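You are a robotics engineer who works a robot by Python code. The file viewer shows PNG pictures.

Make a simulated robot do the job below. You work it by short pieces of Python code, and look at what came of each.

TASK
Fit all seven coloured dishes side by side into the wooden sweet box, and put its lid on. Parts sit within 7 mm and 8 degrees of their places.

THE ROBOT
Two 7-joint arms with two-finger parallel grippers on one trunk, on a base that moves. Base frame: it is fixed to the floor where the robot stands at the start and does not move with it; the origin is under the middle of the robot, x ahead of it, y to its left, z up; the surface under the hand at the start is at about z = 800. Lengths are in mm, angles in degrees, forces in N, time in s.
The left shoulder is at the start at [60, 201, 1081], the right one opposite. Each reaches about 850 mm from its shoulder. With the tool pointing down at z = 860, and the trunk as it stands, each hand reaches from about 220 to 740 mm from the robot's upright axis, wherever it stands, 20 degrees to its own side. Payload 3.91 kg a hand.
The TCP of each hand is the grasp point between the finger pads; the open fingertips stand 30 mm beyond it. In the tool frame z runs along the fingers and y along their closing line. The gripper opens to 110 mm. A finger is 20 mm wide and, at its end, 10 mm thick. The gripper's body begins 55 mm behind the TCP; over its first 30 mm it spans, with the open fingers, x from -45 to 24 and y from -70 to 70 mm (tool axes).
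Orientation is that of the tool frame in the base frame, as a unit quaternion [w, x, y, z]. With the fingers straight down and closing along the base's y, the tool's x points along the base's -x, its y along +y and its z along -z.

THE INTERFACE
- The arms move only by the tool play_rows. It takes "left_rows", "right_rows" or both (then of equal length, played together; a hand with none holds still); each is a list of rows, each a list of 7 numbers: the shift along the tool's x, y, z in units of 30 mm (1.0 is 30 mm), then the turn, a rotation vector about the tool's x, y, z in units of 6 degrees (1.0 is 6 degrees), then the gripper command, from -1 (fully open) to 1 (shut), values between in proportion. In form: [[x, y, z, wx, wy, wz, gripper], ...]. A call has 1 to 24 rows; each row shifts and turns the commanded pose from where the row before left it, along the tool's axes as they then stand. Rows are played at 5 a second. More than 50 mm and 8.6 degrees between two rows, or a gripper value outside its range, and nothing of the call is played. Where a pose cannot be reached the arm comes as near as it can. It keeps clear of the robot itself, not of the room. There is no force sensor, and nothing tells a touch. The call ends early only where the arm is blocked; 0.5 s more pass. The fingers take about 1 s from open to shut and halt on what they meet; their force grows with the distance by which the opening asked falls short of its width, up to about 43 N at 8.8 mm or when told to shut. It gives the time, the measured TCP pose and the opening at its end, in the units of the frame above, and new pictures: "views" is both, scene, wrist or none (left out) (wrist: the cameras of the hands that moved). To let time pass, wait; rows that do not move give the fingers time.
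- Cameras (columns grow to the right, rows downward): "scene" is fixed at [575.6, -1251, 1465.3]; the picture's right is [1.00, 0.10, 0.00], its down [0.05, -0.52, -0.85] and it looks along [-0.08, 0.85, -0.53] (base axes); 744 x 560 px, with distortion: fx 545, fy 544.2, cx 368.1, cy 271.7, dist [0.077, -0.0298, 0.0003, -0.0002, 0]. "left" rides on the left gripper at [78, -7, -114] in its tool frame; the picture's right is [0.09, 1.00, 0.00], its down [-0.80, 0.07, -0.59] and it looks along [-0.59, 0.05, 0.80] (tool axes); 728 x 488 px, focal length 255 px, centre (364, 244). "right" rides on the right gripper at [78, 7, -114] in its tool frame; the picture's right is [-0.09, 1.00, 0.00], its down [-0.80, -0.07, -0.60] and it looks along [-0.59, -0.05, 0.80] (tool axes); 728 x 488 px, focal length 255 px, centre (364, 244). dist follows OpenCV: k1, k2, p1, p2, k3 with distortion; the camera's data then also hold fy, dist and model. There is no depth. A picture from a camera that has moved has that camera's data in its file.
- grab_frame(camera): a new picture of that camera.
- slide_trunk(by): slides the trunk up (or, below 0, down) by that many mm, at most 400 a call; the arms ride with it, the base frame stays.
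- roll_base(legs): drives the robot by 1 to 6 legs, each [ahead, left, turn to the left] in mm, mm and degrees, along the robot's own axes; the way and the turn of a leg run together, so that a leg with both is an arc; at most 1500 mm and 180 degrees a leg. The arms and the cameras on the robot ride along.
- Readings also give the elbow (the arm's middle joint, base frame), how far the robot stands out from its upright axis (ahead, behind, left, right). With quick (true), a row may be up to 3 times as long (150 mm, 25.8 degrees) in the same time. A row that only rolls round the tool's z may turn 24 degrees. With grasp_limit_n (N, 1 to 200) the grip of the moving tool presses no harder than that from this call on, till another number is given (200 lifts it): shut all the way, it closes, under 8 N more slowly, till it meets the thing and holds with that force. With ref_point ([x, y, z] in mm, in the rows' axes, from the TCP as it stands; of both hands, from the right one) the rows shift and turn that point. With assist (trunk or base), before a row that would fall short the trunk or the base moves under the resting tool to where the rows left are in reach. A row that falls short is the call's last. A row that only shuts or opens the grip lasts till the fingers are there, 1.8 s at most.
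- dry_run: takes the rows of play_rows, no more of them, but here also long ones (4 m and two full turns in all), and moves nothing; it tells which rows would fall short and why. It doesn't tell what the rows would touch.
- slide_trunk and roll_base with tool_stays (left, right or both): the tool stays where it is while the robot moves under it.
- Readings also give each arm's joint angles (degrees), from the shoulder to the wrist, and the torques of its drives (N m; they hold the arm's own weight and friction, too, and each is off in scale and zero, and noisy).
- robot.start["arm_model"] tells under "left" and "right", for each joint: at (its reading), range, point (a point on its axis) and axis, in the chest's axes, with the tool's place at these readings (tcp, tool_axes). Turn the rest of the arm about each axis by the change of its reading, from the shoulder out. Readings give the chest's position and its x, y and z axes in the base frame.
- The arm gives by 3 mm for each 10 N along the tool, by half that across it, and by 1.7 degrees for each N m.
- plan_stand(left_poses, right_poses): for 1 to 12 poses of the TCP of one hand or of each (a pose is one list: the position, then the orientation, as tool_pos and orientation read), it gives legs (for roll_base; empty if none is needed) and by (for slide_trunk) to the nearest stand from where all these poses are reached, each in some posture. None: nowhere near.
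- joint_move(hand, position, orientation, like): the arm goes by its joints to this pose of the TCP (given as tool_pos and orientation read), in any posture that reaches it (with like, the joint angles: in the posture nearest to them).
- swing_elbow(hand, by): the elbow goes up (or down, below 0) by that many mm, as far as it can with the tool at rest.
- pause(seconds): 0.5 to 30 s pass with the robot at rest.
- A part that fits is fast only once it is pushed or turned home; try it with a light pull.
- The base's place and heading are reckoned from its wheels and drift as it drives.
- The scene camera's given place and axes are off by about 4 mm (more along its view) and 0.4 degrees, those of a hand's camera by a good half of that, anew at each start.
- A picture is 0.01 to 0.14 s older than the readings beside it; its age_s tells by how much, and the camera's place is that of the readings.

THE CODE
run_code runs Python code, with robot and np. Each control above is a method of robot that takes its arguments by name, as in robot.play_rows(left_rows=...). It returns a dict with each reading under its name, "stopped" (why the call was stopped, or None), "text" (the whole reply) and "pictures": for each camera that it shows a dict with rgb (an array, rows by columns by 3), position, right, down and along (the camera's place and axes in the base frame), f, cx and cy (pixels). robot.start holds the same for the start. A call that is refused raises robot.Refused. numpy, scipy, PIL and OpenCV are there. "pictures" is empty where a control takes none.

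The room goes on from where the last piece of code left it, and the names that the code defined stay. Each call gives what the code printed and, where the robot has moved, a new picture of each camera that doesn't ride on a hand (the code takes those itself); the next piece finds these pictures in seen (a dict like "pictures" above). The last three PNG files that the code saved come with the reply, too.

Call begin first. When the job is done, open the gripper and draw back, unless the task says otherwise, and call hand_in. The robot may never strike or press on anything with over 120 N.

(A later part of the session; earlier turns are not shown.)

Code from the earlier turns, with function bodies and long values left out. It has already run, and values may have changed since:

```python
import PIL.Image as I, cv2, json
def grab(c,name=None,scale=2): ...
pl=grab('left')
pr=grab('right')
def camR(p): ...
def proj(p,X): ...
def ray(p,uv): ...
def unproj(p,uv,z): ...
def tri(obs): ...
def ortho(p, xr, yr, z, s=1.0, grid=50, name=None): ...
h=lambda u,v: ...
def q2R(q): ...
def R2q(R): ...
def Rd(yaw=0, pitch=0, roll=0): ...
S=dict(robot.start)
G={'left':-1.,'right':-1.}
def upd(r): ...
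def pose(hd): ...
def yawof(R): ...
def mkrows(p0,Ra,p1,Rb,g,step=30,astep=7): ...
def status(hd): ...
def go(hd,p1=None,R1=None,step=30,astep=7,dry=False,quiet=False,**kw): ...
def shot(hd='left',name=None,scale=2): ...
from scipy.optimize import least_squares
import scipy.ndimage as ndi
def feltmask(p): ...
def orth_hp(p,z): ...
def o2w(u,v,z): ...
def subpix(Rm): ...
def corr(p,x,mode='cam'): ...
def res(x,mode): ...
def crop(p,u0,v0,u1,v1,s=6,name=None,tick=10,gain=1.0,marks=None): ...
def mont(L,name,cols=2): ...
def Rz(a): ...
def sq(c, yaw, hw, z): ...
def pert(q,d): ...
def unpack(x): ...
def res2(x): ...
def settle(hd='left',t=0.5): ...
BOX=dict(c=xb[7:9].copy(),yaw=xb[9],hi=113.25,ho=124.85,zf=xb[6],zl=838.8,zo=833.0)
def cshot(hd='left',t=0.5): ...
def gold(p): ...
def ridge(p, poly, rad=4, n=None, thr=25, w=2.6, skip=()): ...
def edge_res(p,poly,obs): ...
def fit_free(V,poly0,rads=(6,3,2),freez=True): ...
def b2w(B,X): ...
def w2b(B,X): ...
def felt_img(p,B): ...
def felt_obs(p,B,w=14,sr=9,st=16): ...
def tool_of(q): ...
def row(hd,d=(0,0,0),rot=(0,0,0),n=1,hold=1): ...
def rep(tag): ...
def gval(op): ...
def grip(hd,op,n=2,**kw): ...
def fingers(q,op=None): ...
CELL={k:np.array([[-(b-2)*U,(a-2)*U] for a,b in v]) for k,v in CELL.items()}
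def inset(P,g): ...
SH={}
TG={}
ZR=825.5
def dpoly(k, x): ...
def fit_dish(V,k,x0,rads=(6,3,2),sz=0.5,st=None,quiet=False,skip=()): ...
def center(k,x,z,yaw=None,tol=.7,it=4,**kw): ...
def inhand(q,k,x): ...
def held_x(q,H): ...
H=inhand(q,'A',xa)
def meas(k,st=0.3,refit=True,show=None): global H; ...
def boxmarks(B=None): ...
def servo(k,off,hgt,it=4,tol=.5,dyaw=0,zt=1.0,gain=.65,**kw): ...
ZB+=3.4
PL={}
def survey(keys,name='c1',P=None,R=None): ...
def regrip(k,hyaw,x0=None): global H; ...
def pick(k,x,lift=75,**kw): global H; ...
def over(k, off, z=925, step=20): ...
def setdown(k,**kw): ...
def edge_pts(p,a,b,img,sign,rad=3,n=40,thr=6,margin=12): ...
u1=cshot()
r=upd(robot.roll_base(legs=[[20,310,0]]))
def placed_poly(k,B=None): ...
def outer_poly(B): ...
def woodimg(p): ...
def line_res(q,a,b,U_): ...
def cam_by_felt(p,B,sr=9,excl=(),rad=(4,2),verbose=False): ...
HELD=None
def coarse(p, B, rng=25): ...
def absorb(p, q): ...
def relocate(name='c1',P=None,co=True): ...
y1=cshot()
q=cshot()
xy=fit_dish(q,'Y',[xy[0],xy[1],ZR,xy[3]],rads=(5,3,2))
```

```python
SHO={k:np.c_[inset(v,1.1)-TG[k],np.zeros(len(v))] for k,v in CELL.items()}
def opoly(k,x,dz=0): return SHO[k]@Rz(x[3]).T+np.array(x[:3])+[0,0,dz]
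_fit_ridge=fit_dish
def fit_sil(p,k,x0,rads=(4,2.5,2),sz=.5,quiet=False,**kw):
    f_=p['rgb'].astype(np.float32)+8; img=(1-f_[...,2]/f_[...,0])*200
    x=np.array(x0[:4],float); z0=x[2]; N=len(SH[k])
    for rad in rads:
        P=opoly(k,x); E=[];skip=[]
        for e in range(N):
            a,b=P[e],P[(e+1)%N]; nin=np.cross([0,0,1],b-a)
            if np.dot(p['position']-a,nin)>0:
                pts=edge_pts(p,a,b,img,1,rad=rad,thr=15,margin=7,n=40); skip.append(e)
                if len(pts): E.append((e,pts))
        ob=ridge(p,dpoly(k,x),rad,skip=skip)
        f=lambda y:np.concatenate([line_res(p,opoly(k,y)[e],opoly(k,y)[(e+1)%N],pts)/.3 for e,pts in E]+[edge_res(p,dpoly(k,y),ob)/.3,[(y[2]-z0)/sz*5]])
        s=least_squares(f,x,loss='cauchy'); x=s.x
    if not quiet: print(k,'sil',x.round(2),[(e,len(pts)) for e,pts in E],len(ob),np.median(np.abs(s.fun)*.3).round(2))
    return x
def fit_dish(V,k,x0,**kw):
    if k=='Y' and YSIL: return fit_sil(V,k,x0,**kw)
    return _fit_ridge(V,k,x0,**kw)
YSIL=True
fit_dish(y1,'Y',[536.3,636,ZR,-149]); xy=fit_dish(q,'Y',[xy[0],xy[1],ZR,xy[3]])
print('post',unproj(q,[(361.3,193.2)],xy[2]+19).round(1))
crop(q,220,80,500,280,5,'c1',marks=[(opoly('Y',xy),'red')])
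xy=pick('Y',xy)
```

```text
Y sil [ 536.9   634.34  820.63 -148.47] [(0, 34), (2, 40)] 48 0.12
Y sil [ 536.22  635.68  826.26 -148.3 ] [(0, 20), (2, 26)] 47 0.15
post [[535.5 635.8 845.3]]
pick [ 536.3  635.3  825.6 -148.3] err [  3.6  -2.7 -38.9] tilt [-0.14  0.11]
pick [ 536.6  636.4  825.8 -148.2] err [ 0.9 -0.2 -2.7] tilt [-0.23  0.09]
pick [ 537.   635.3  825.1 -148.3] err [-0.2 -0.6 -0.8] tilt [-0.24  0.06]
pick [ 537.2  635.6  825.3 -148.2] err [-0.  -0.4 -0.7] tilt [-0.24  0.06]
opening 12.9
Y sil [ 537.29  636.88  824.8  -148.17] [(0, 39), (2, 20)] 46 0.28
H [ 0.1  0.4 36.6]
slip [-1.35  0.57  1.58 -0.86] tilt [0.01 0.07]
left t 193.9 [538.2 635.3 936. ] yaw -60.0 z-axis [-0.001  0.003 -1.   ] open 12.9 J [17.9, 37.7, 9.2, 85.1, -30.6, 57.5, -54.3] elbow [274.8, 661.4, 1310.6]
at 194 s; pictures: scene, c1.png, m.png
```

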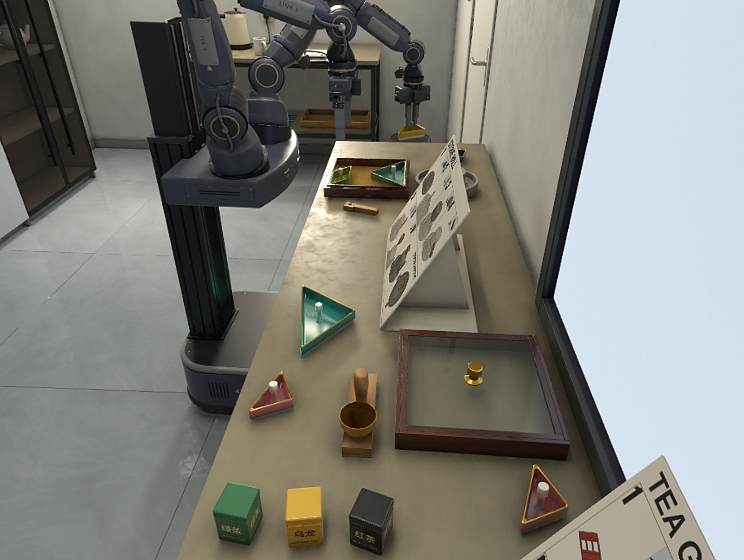

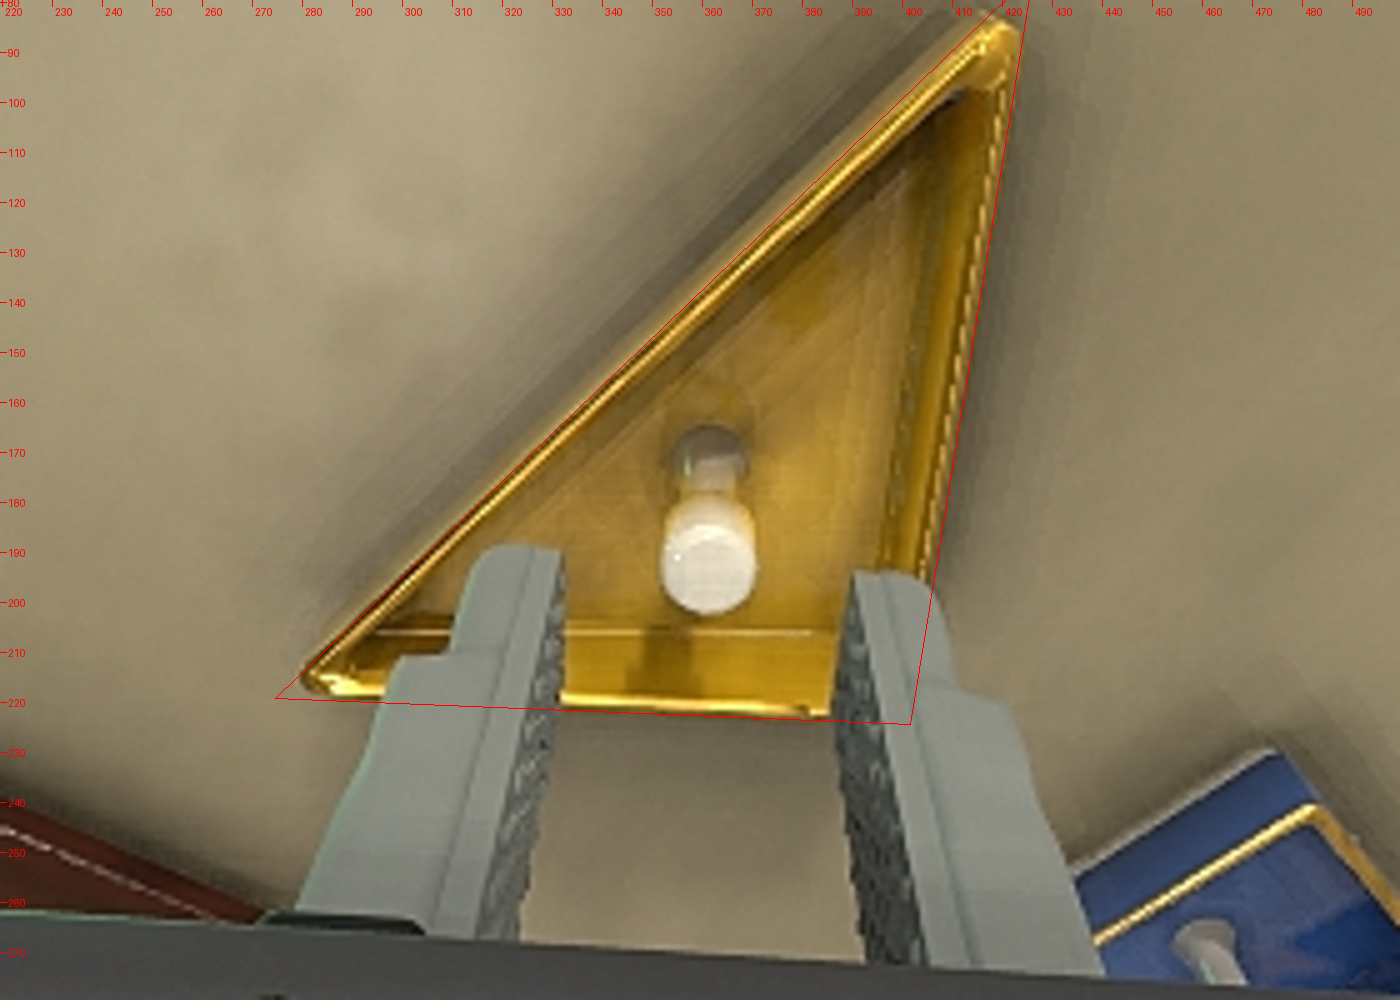

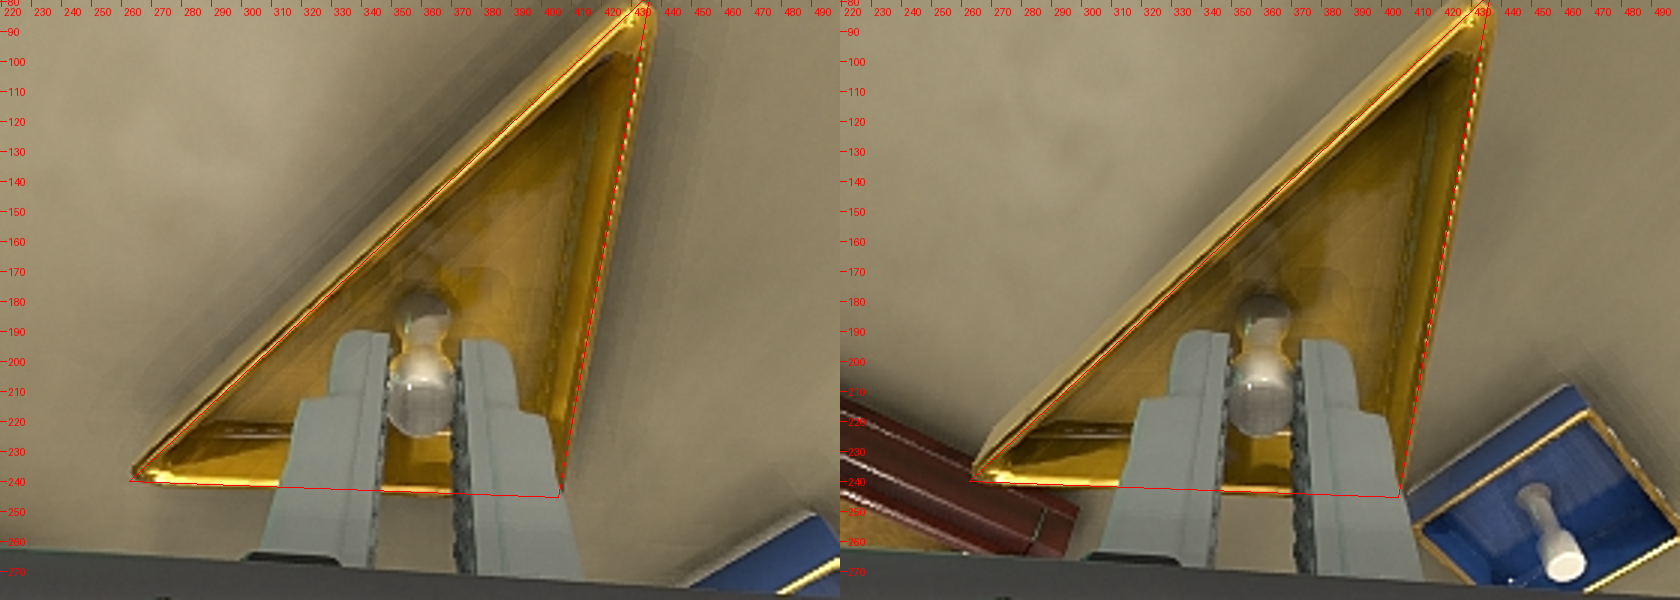

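```python
HELD='Y'
go('left',[450,625,945],Rd(-20),step=20,astep=6)
q=cshot(); xp=held_x(q,H); x2=fit_dish(q,'Y',xp[:4],rads=(3,2),sz=.2); print((x2-xp[:4]).round(2))
crop(q,250,70,450,255,7,'c1',marks=[(opoly('Y',xp[:4]),'red'),(opoly('Y',x2),'blue')])
```

```text
left t 195.6 [450.1 625.  944.9] yaw -20.1 z-axis [ 0.003  0.004 -1.   ] open 12.9 J [12.6, 24.7, -0.3, 105.5, -26.7, 48.2, -15.4] elbow [213.3, 641.6, 1356.5]
Y sil [ 451.26  625.47  908.24 -109.1 ] [(0, 40), (2, 21)] 27 0.15
[ 0.4  -0.41 -0.01 -0.7 ]
at 196 s; pictures: scene, c1.png
```

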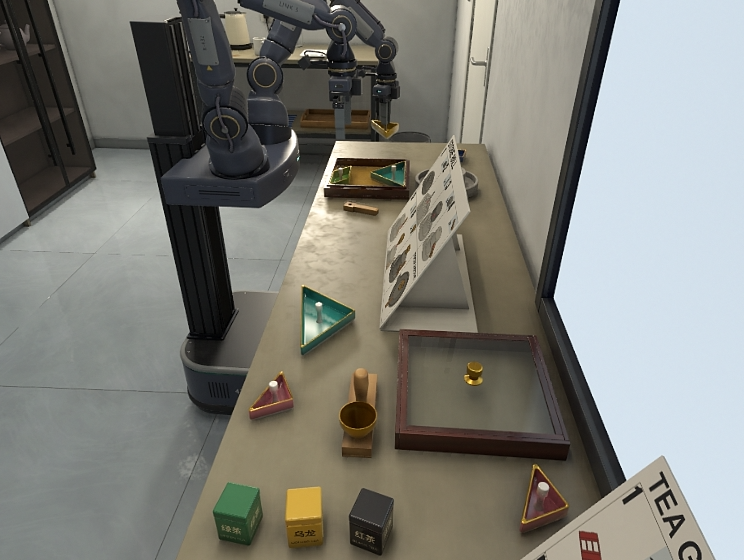

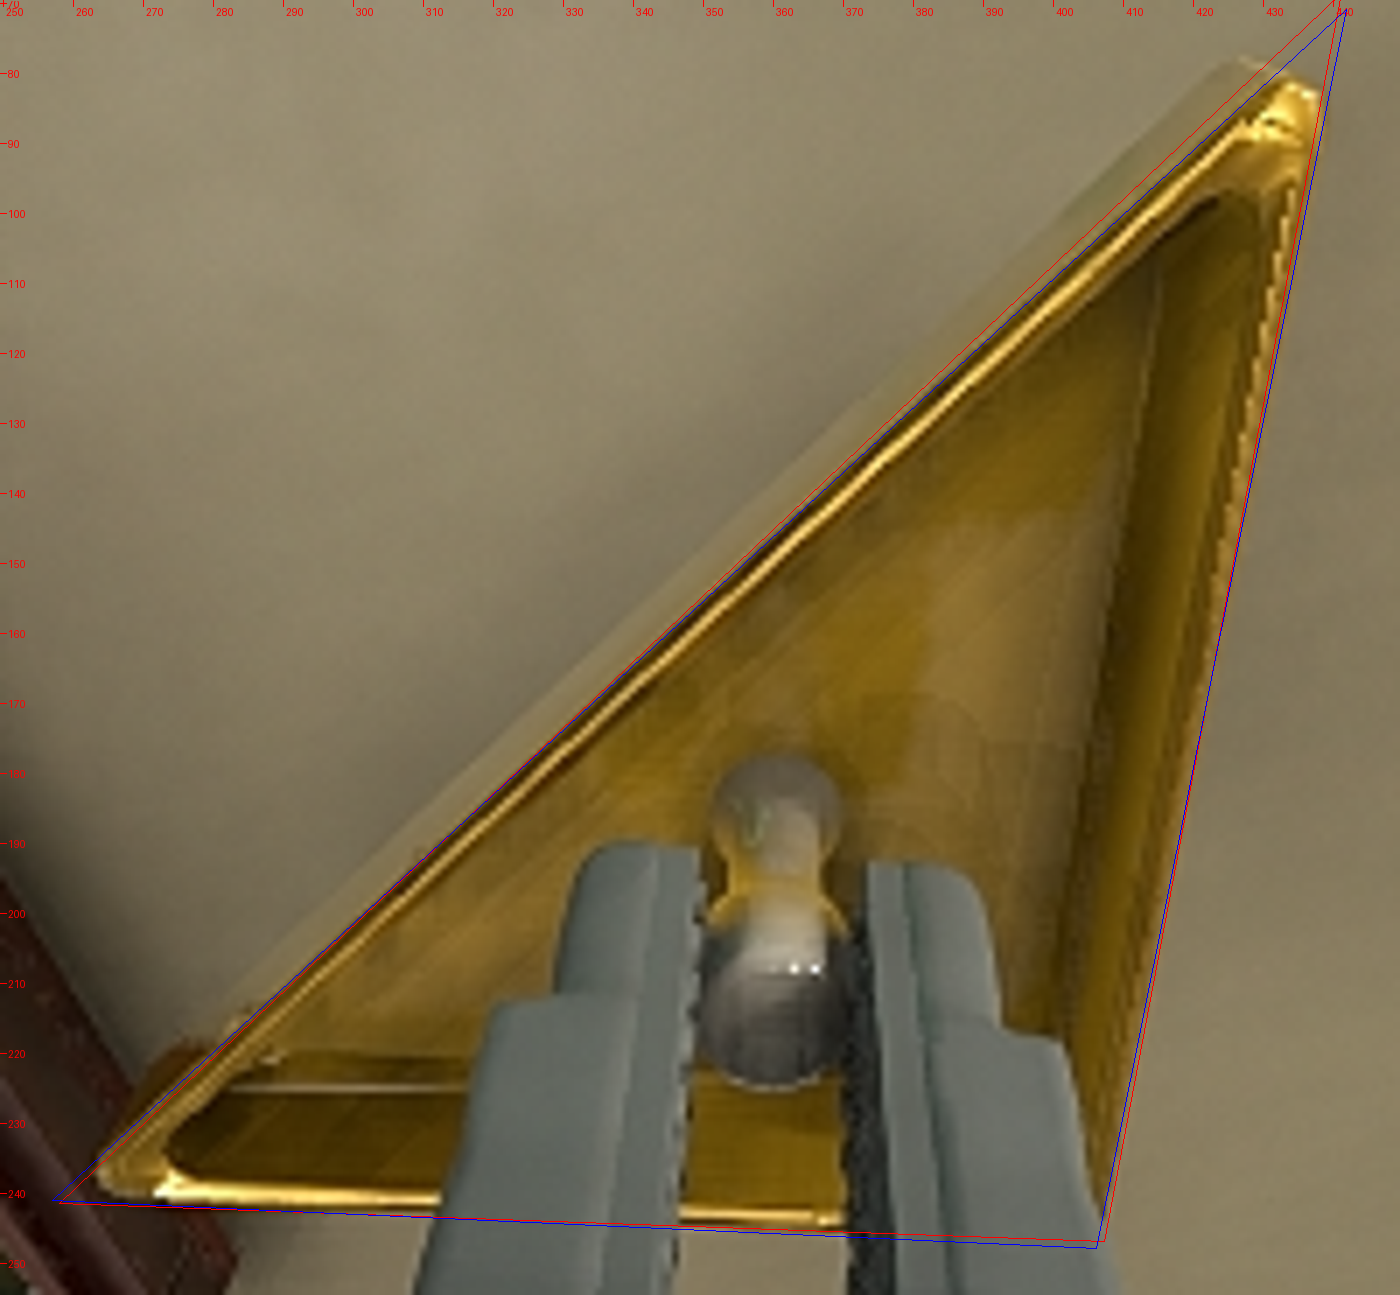

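```python
H=inhand(q,'Y',np.r_[x2,xp[4:]]); print(H[0].round(2))
go('left',[400,560,945],Rd(45),step=20,astep=6,quiet=True)
over('Y',[1.4,-.9],z=930)
q,x=servo('Y',[1.4,-.9],32,it=3,refit=False)
def pm(k,x): return boxmarks()+[(opoly(k,x[:4]),'red')]+[(placed_poly(j),'magenta') for j in PL if j!=k]
crop(q,200,20,520,280,5,'c1',tick=50,marks=pm('Y',x)); status('left')
```

```text
[-0.44  0.16 36.56]
left t 200.9 [342.8 443.2 928.6] yaw 90.6 z-axis [-0.004 -0.004 -1.   ] open 12.9 J [-35.3, 25.1, -21.2, 129.9, -18.6, 33.4, 122.2] elbow [196.7, 534.9, 1397.4]
Y nfelt 125 dcam [-0.5 -0.9  1.5 -0.1 -0.   0.1] | dish-target [ 1.88 -1.12]  above floor 57.4  yaw 0.01 tilt [-0.22  0.12] | slip [0. 0. 0. 0.]
Y nfelt 112 dcam [-0.9  0.3  0.4 -0.1 -0.1  0.1] | dish-target [ 0.33 -2.97]  above floor 33.4  yaw -0.01 tilt [-0.24 -0.02] | slip [0. 0. 0. 0.]
Y nfelt 111 dcam [-1.2  0.7  0.6 -0.1 -0.2  0. ] | dish-target [ 1.07 -1.23]  above floor 32.4  yaw -0.03 tilt [-0.25 -0.06] | slip [0. 0. 0. 0.]
left t 204.7 [342.5 441.3 905. ] yaw 90.5 z-axis [-0.004 -0.004 -1.   ] open 12.9 J [-33.9, 29.8, -21.4, 130.7, -18.8, 27.7, 122.1] elbow [221.6, 520.6, 1388.3]
at 205 s; pictures: scene, c1.png
```

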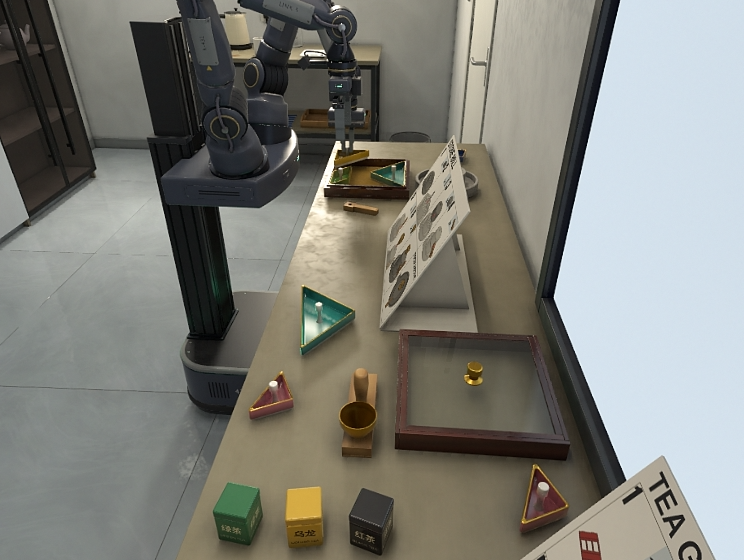

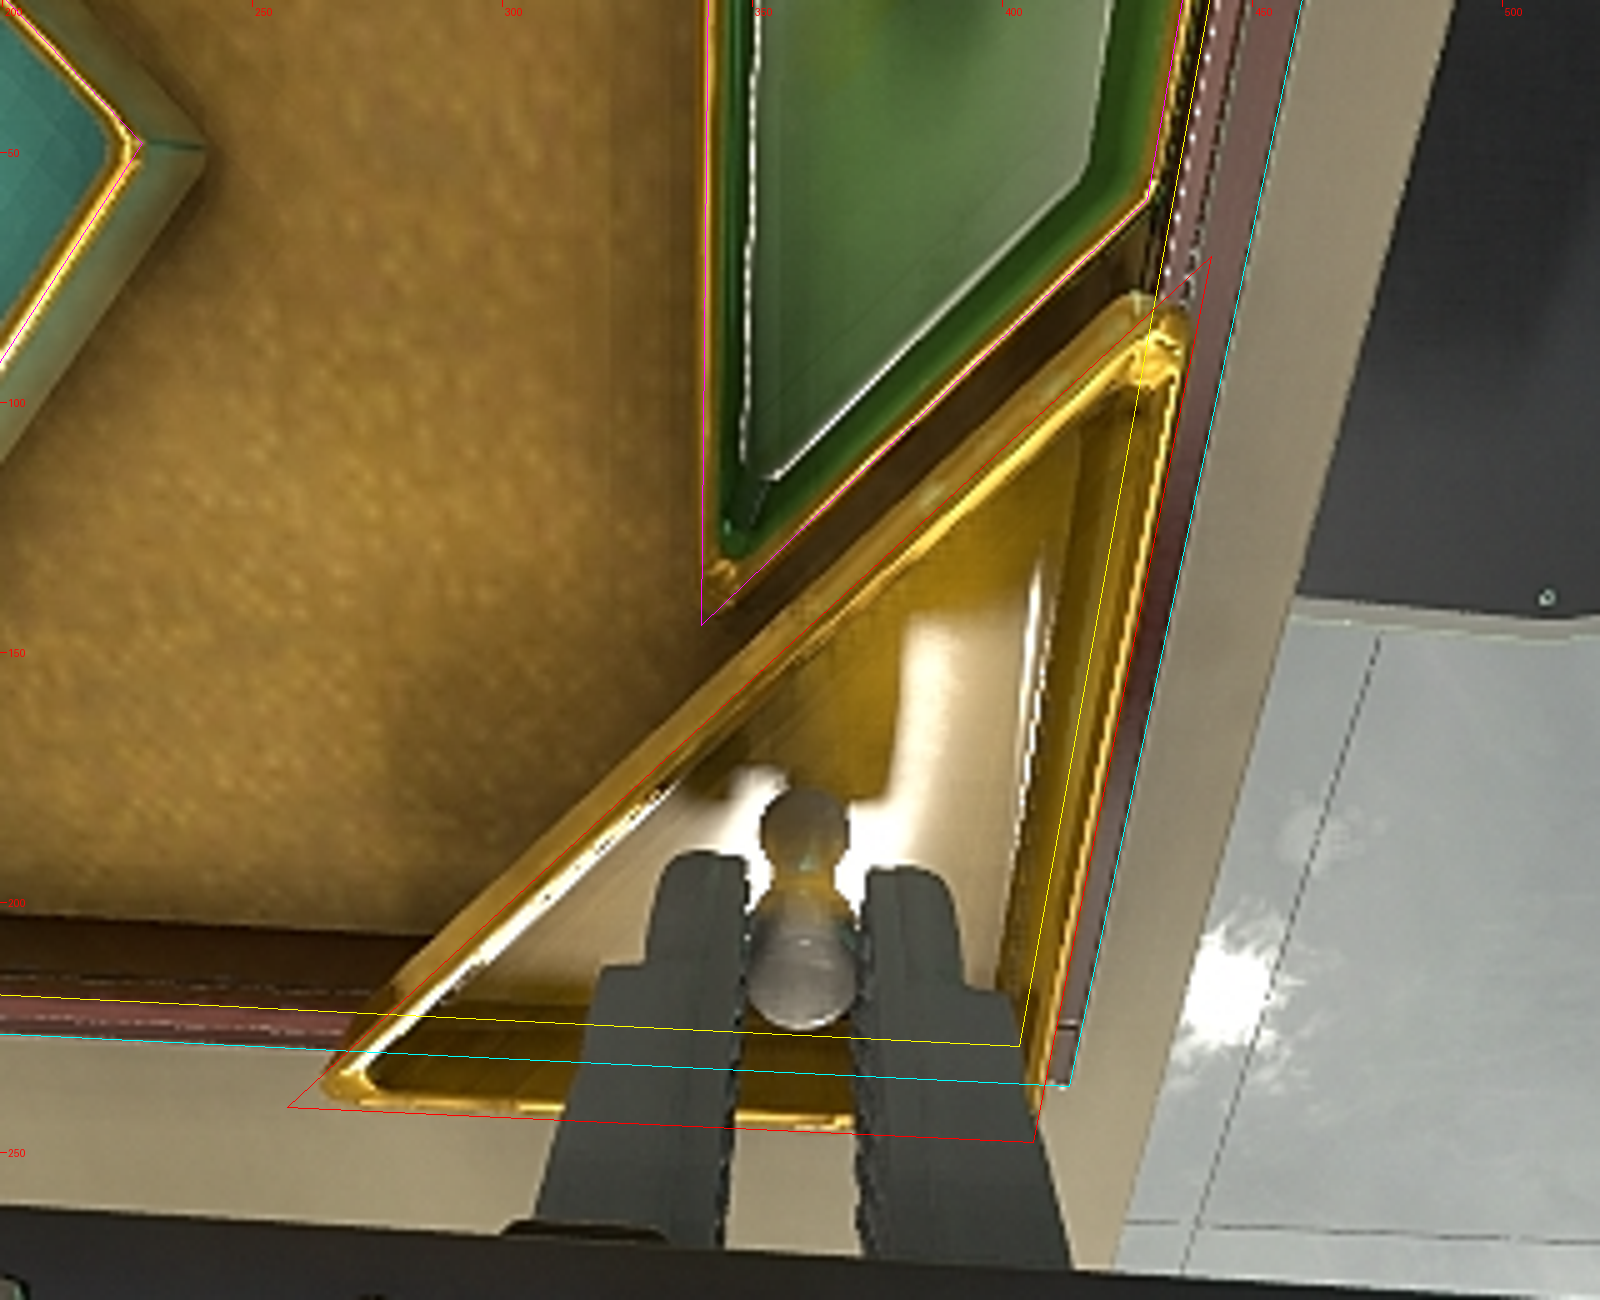

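```python
def descend(k,off,hs,**kw):
    q,x=meas(k,**kw)
    for hh in hs:
        tgt=b2w(BOX,[*(TG[k]+off),ZB+hh])[0]; e=tgt-x[:3]; ey=(BOX['yaw']-x[3]+180)%360-180
        e[:2]-=np.clip(e[:2]*.4,-.8,.8); z0=x[2]
        row('left',e,(0,0,ey*.6 if abs(ey)>.3 else 0),n=int(abs(e[2])/2.5)+1)
        q,x=meas(k,**kw)
        if x[2]-tgt[2]>2.3:
            print('NOT SINKING'); return q,x,False
    return q,x,True
q,x,ok=descend('Y',[1.4,-.9],[29,26,23,20,15,9,3],refit=False)
crop(q,200,20,520,280,5,'c1',tick=50,marks=[(opoly('Y',x[:4]),'red')])
```

```text
Y nfelt 113 dcam [-1.1  0.7  0.6 -0.1 -0.2  0. ] | dish-target [ 1.09 -1.26]  above floor 32.5  yaw -0.03 tilt [-0.24 -0.04] | slip [0. 0. 0. 0.]
Y nfelt 116 dcam [-1.2 -0.   0.3 -0.1 -0.1  0. ] | dish-target [ 2.1 -1. ]  above floor 29.3  yaw -0.01 tilt [-0.25 -0.03] | slip [0. 0. 0. 0.]
Y nfelt 114 dcam [-0.4 -0.1  0.3 -0.  -0.1  0.1] | dish-target [ 1.77 -0.81]  above floor 26.1  yaw -0.01 tilt [-0.25 -0.02] | slip [0. 0. 0. 0.]
Y nfelt 107 dcam [-0.9 -0.2 -0.  -0.  -0.1  0.1] | dish-target [0.46 0.22]  above floor 23.0  yaw -0.02 tilt [-0.26 -0.02] | slip [0. 0. 0. 0.]
Y nfelt 104 dcam [-0.7 -0.3  1.2 -0.  -0.1  0.1] | dish-target [ 2.47 -1.09]  above floor 19.8  yaw -0.01 tilt [-0.19  0.02] | slip [0. 0. 0. 0.]
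Y nfelt 105 dcam [-0.7 -0.5  1.3 -0.1 -0.1  0.1] | dish-target [ 1.52 -1.37]  above floor 14.6  yaw -0.00 tilt [-0.23  0.03] | slip [0. 0. 0. 0.]
Y nfelt 103 dcam [-0.3 -0.5  0.1 -0.  -0.1  0.1] | dish-target [ 0.77 -0.4 ]  above floor 9.2  yaw 0.00 tilt [-0.17  0.03] | slip [0. 0. 0. 0.]
Y nfelt 106 dcam [-0.3 -0.3 -0.2  0.  -0.1  0.1] | dish-target [ 0.69 -1.35]  above floor 3.3  yaw -0.01 tilt [-0.2   0.06] | slip [0. 0. 0. 0.]
at 215 s; pictures: scene, c1.png
```

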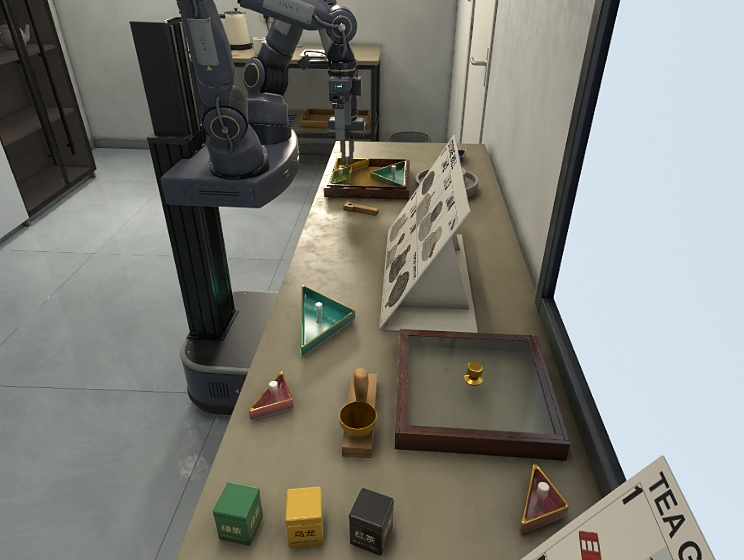

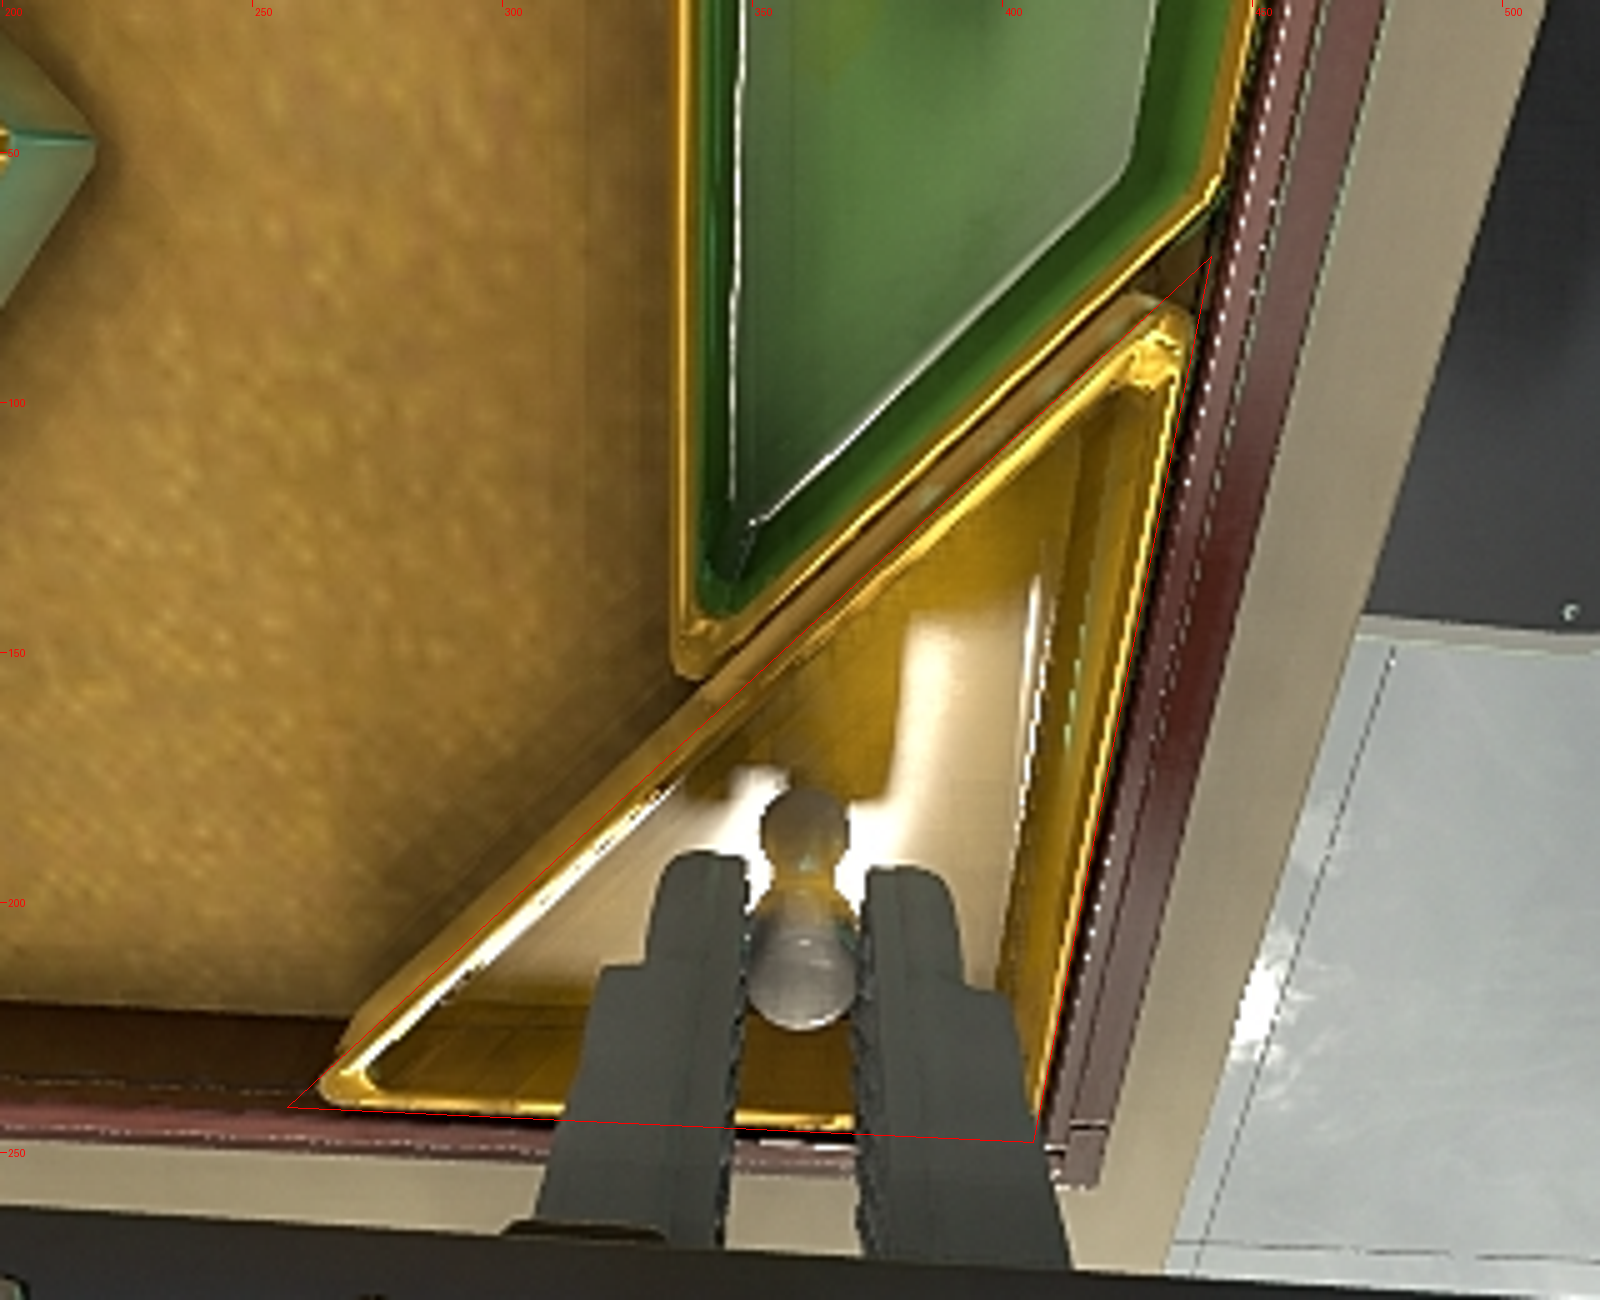

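```python
q,x=servo('Y',[-.5,1.0],1.2,it=2,tol=.4,refit=False)
q,x=setdown('Y',refit=False)
def release(k,x):
    global HELD
    c=w2b(BOX,x[:3])[0]; PL[k]=np.r_[c[:2],ZB,(x[3]-BOX['yaw']+180)%360-180]
    grip('left',30,3); HELD=None
    q=cshot(); row('left',(0,0,12),n=2,hold=0); row('left',(0,0,33),n=2); return q
qq=release('Y',x)
crop(qq,200,20,520,280,4,'c2',tick=50)
YSIL=False
def survey(keys,name='c1',P=None,R=None,update=True,win=(190,20,530,285)):
    go('left',b2w(BOX,[-15,0,985])[0] if P is None else P,Rd(BOX['yaw'],6) if R is None else R,quiet=True)
    p=cshot(); q,d,n=cam_by_felt(p,BOX,excl=keys,verbose=True); print(d.round(2))
    for k in keys:
        x0=np.r_[b2w(BOX,PL[k][:3])[0],BOX['yaw']+PL[k][3]]
        x=fit_dish(q,k,x0,rads=(2.5,2,1.5),sz=.5,quiet=True); c=w2b(BOX,x[:3])[0]
        if update: PL[k]=np.r_[c[:2],ZB,x[3]-BOX['yaw']]
        print(k,'off',(c[:2]-TG[k]).round(2),'dz %.1f yaw %.2f'%(x[2]-ZB,x[3]-BOX['yaw']))
    crop(q,*win,4,name,tick=50,marks=[(placed_poly(k),'red') for k in keys])
    return q
q=survey(['Y','G'])
```

```text
Y nfelt 97 dcam [-0.3 -0.4 -0.3  0.  -0.1  0.1] | dish-target [ 0.71 -1.37]  above floor 3.3  yaw -0.00 tilt [-0.17  0.03] | slip [0. 0. 0. 0.]
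Y nfelt 110 dcam [-1.1 -0.4  0.5  0.  -0.1  0.1] | dish-target [-0.17  0.  ]  above floor 0.7  yaw -0.04 tilt [-0.18 -0.05] | slip [0. 0. 0. 0.]
Y nfelt 103 dcam [-0.6 -0.7  0.   0.  -0.1 -0. ] | dish-target [-0.19  0.51]  above floor 1.0  yaw -0.05 tilt [-0.26 -0.04] | slip [0. 0. 0. 0.]
Y nfelt 106 dcam [-0.6 -0.8 -0.1  0.  -0.1 -0. ] | dish-target [-0.18  0.51]  above floor 0.9  yaw -0.05 tilt [-0.23 -0.05] | slip [0. 0. 0. 0.]
Y nfelt 99 dcam [-0.9 -0.8  0.4 -0.  -0.   0. ] | dish-target [0.63 1.13]  above floor 0.7  yaw 0.05 tilt [-0.11 -0.  ] | slip [0. 0. 0. 0.]
Y nfelt 104 dcam [-0.8 -0.7  0.5 -0.  -0.1  0.1] | dish-target [0.67 1.15]  above floor 0.8  yaw 0.00 tilt [-0.18  0.02] | slip [0. 0. 0. 0.]
Y nfelt 101 dcam [-0.8 -0.7  0.5 -0.  -0.   0.1] | dish-target [0.65 1.1 ]  above floor 0.7  yaw 0.00 tilt [-0.15 -0.01] | slip [0. 0. 0. 0.]
opening 29.7
felt 187 edges [(0, 34, np.float64(-0.11)), (1, 40, np.float64(0.27)), (2, 40, np.float64(-0.03))] rims [13]
[-0.08 -0.79 -0.31  0.04 -0.    0.06]
Y off [-0.42  0.58] dz -0.0 yaw 0.19
G off [-0.08 -2.21] dz -0.4 yaw -0.32
at 229 s; pictures: scene, c2.png, c1.png
```

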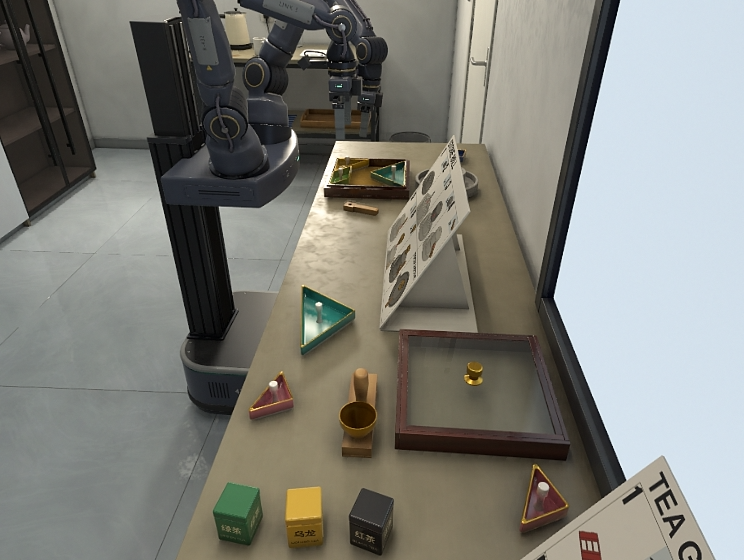

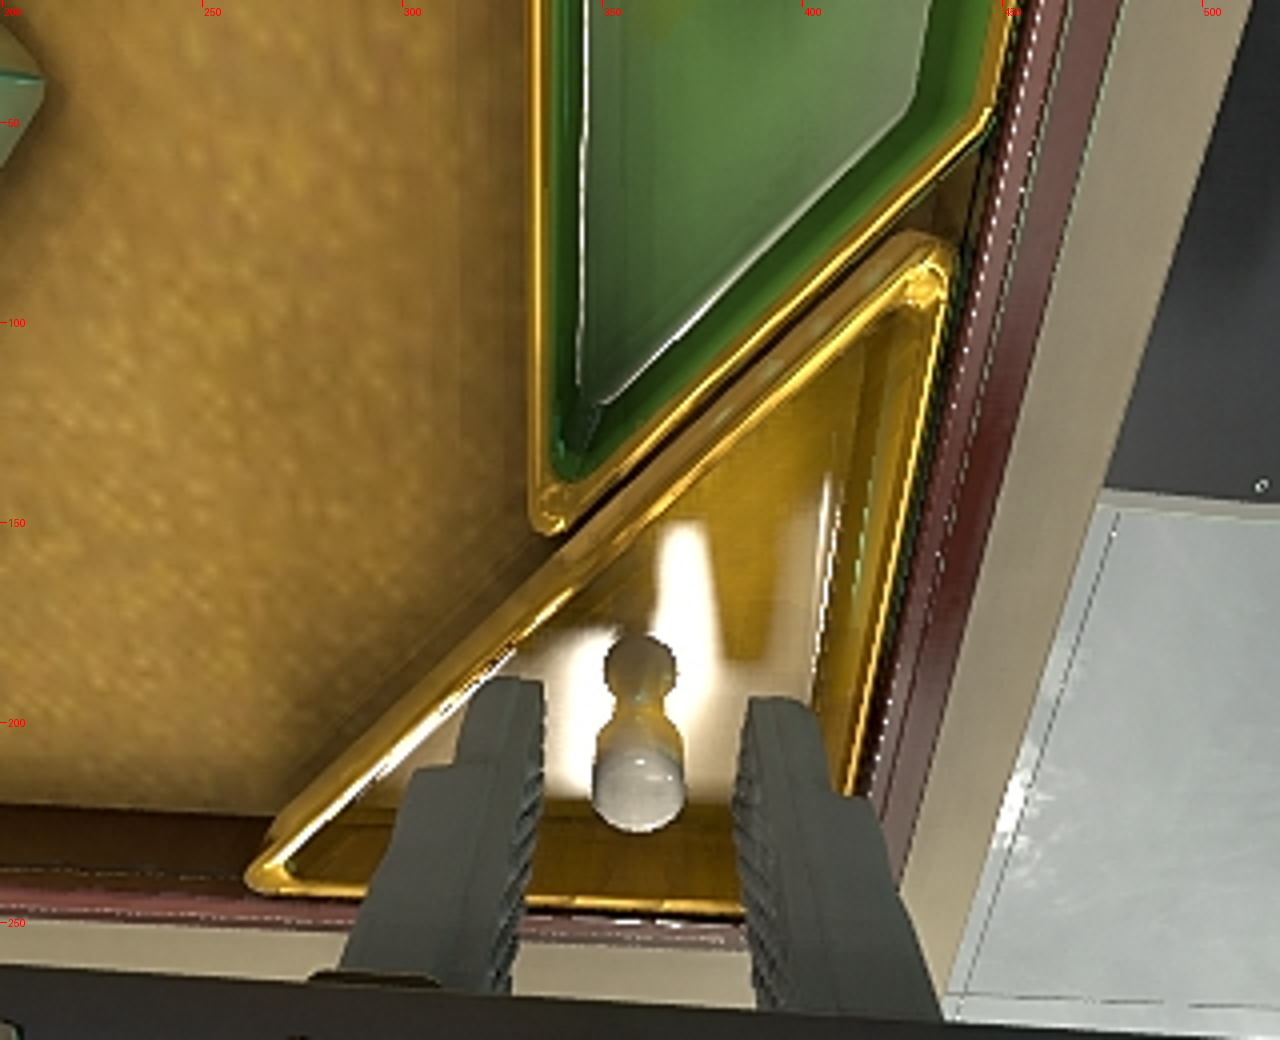

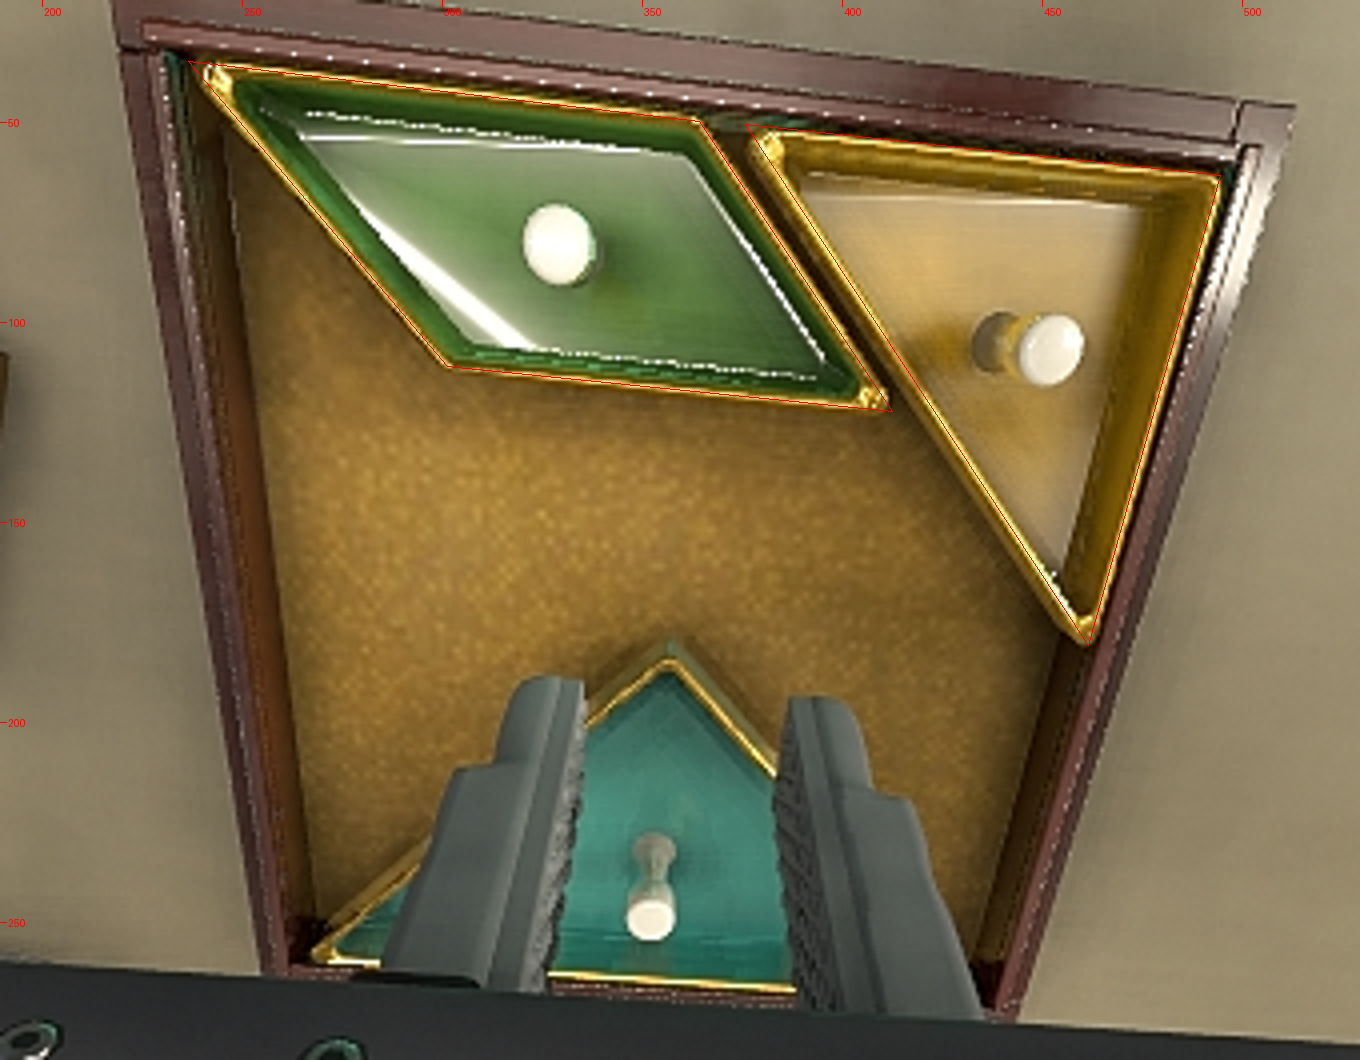

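```python
HELD='G'
regrip('G',BOX['yaw'])
row('left',(0.4,0,0.8))
q,x=servo('G',[-.2,2.4],0.6,it=4,tol=.5)
q,x=setdown('G')
release('G',x); G['left']=-1
q=survey(['Y','G'])
```

```text
regrip err [  1.7   0.6 -35.7]
regrip err [ 0.3  1.1 -1.5]
regrip err [ 0.5  0.7 -1.1]
regrip err [-0.2 -0.8 -0.6]
opening 12.9
H [-0.4  0.9 37.5]
G nfelt 23 dcam [-0.3 -1.9 -0.   0.3  0.1  0.3] | dish-target [ 0.73 -0.78]  above floor -1.3  yaw 0.06 tilt [0.04 0.02] | slip [-0.01  0.01  0.   -0.  ]
G nfelt 27 dcam [ 0.3 -1.2 -0.1  0.2  0.1  0.2] | dish-target [0.38 1.63]  above floor 0.3  yaw 0.17 tilt [0.03 0.03] | slip [-0.15  0.22  0.32  0.11]
G nfelt 29 dcam [ 0.2 -0.9 -0.1  0.1  0.   0.3] | dish-target [0.2  1.67]  above floor 0.5  yaw 0.22 tilt [-0.05 -0.19] | slip [-0.16  0.16  0.33  0.12]
G nfelt 31 dcam [-0.1 -1.5  0.3  0.2  0.   0.2] | dish-target [0.6  2.88]  above floor 0.5  yaw -0.04 tilt [-0.03 -0.19] | slip [-0.05 -0.01  0.04  0.14]
G nfelt 29 dcam [-0.  -1.8  0.3  0.2  0.1  0.3] | dish-target [0.62 2.78]  above floor 0.4  yaw -0.01 tilt [ 0.04 -0.21] | slip [-0.04 -0.01  0.04  0.13]
G nfelt 32 dcam [-0.2 -1.5  0.3  0.1  0.   0.2] | dish-target [0.55 2.88]  above floor 0.4  yaw -0.01 tilt [-0.01 -0.23] | slip [-0.04 -0.01  0.04  0.18]
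opening 30.0
felt 201 edges [(0, 22, np.float64(-0.02)), (1, 40, np.float64(0.29)), (2, 28, np.float64(-0.09))] rims [32]
[-0.45 -0.28  0.48 -0.02 -0.04  0.06]
Y off [-0.46  0.66] dz -0.0 yaw 0.13
G off [-0.21  2.7 ] dz 0.0 yaw -0.05
at 248 s; pictures: scene, c1.png
```

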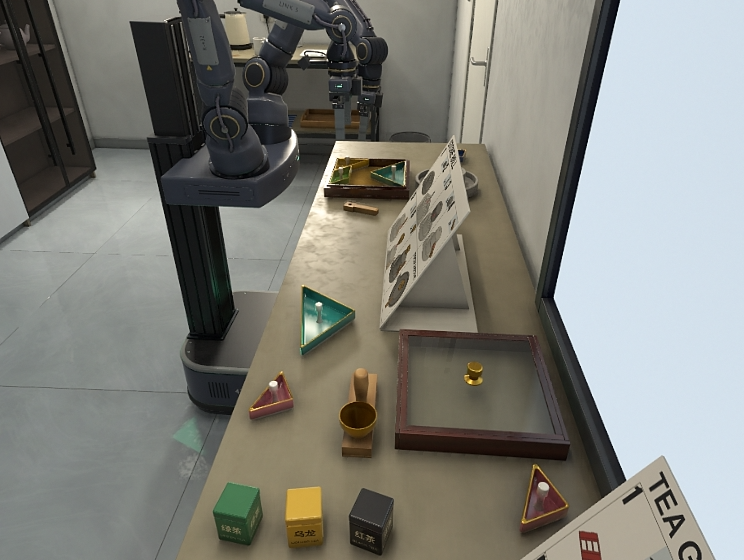

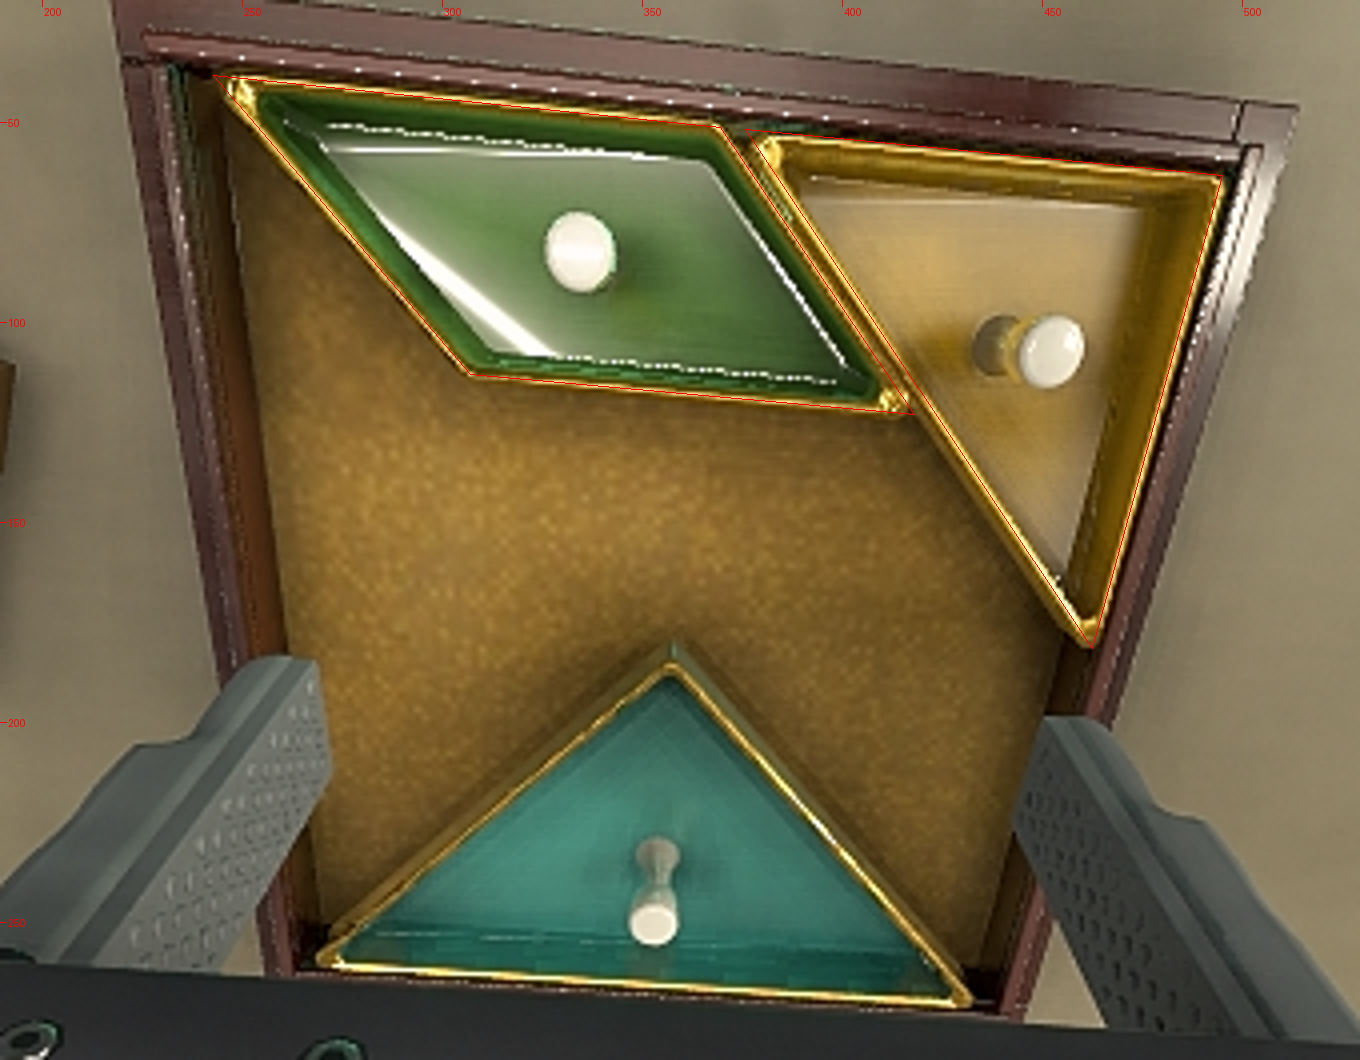

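```python
go('left',[390,440,1010],Rd(0),quiet=True)
def drive(x,y,hd=0):
    bx,by,bh=S['robot x, y, heading']; d=Rz(-bh)@np.array([x-bx,y-by,0])
    r=upd(robot.roll_base(legs=[[float(d[0]),float(d[1]),float(hd-bh)]])); print(S['robot x, y, heading'],S['chest position'],S['left_tool_pos'],S['right_tool_pos'])
drive(10,-480)
b1=cshot(); crop(b1,0,0,728,330,2,'c1',tick=50)
ortho(b1,(250,750),(-850,-150),ZR,2,name='c2')
r1=shot('right'); crop(r1,0,0,728,488,2,'c3',tick=50)
```

```text
[-1.8, -485.2, -1.3] [-2.2, -488.3, 1080.7] [370.0, -362.9, 1010.5] [358.5, -746.5, 1088.2]
at 254 s; pictures: scene, c1.png, c2.png, c3.png
```

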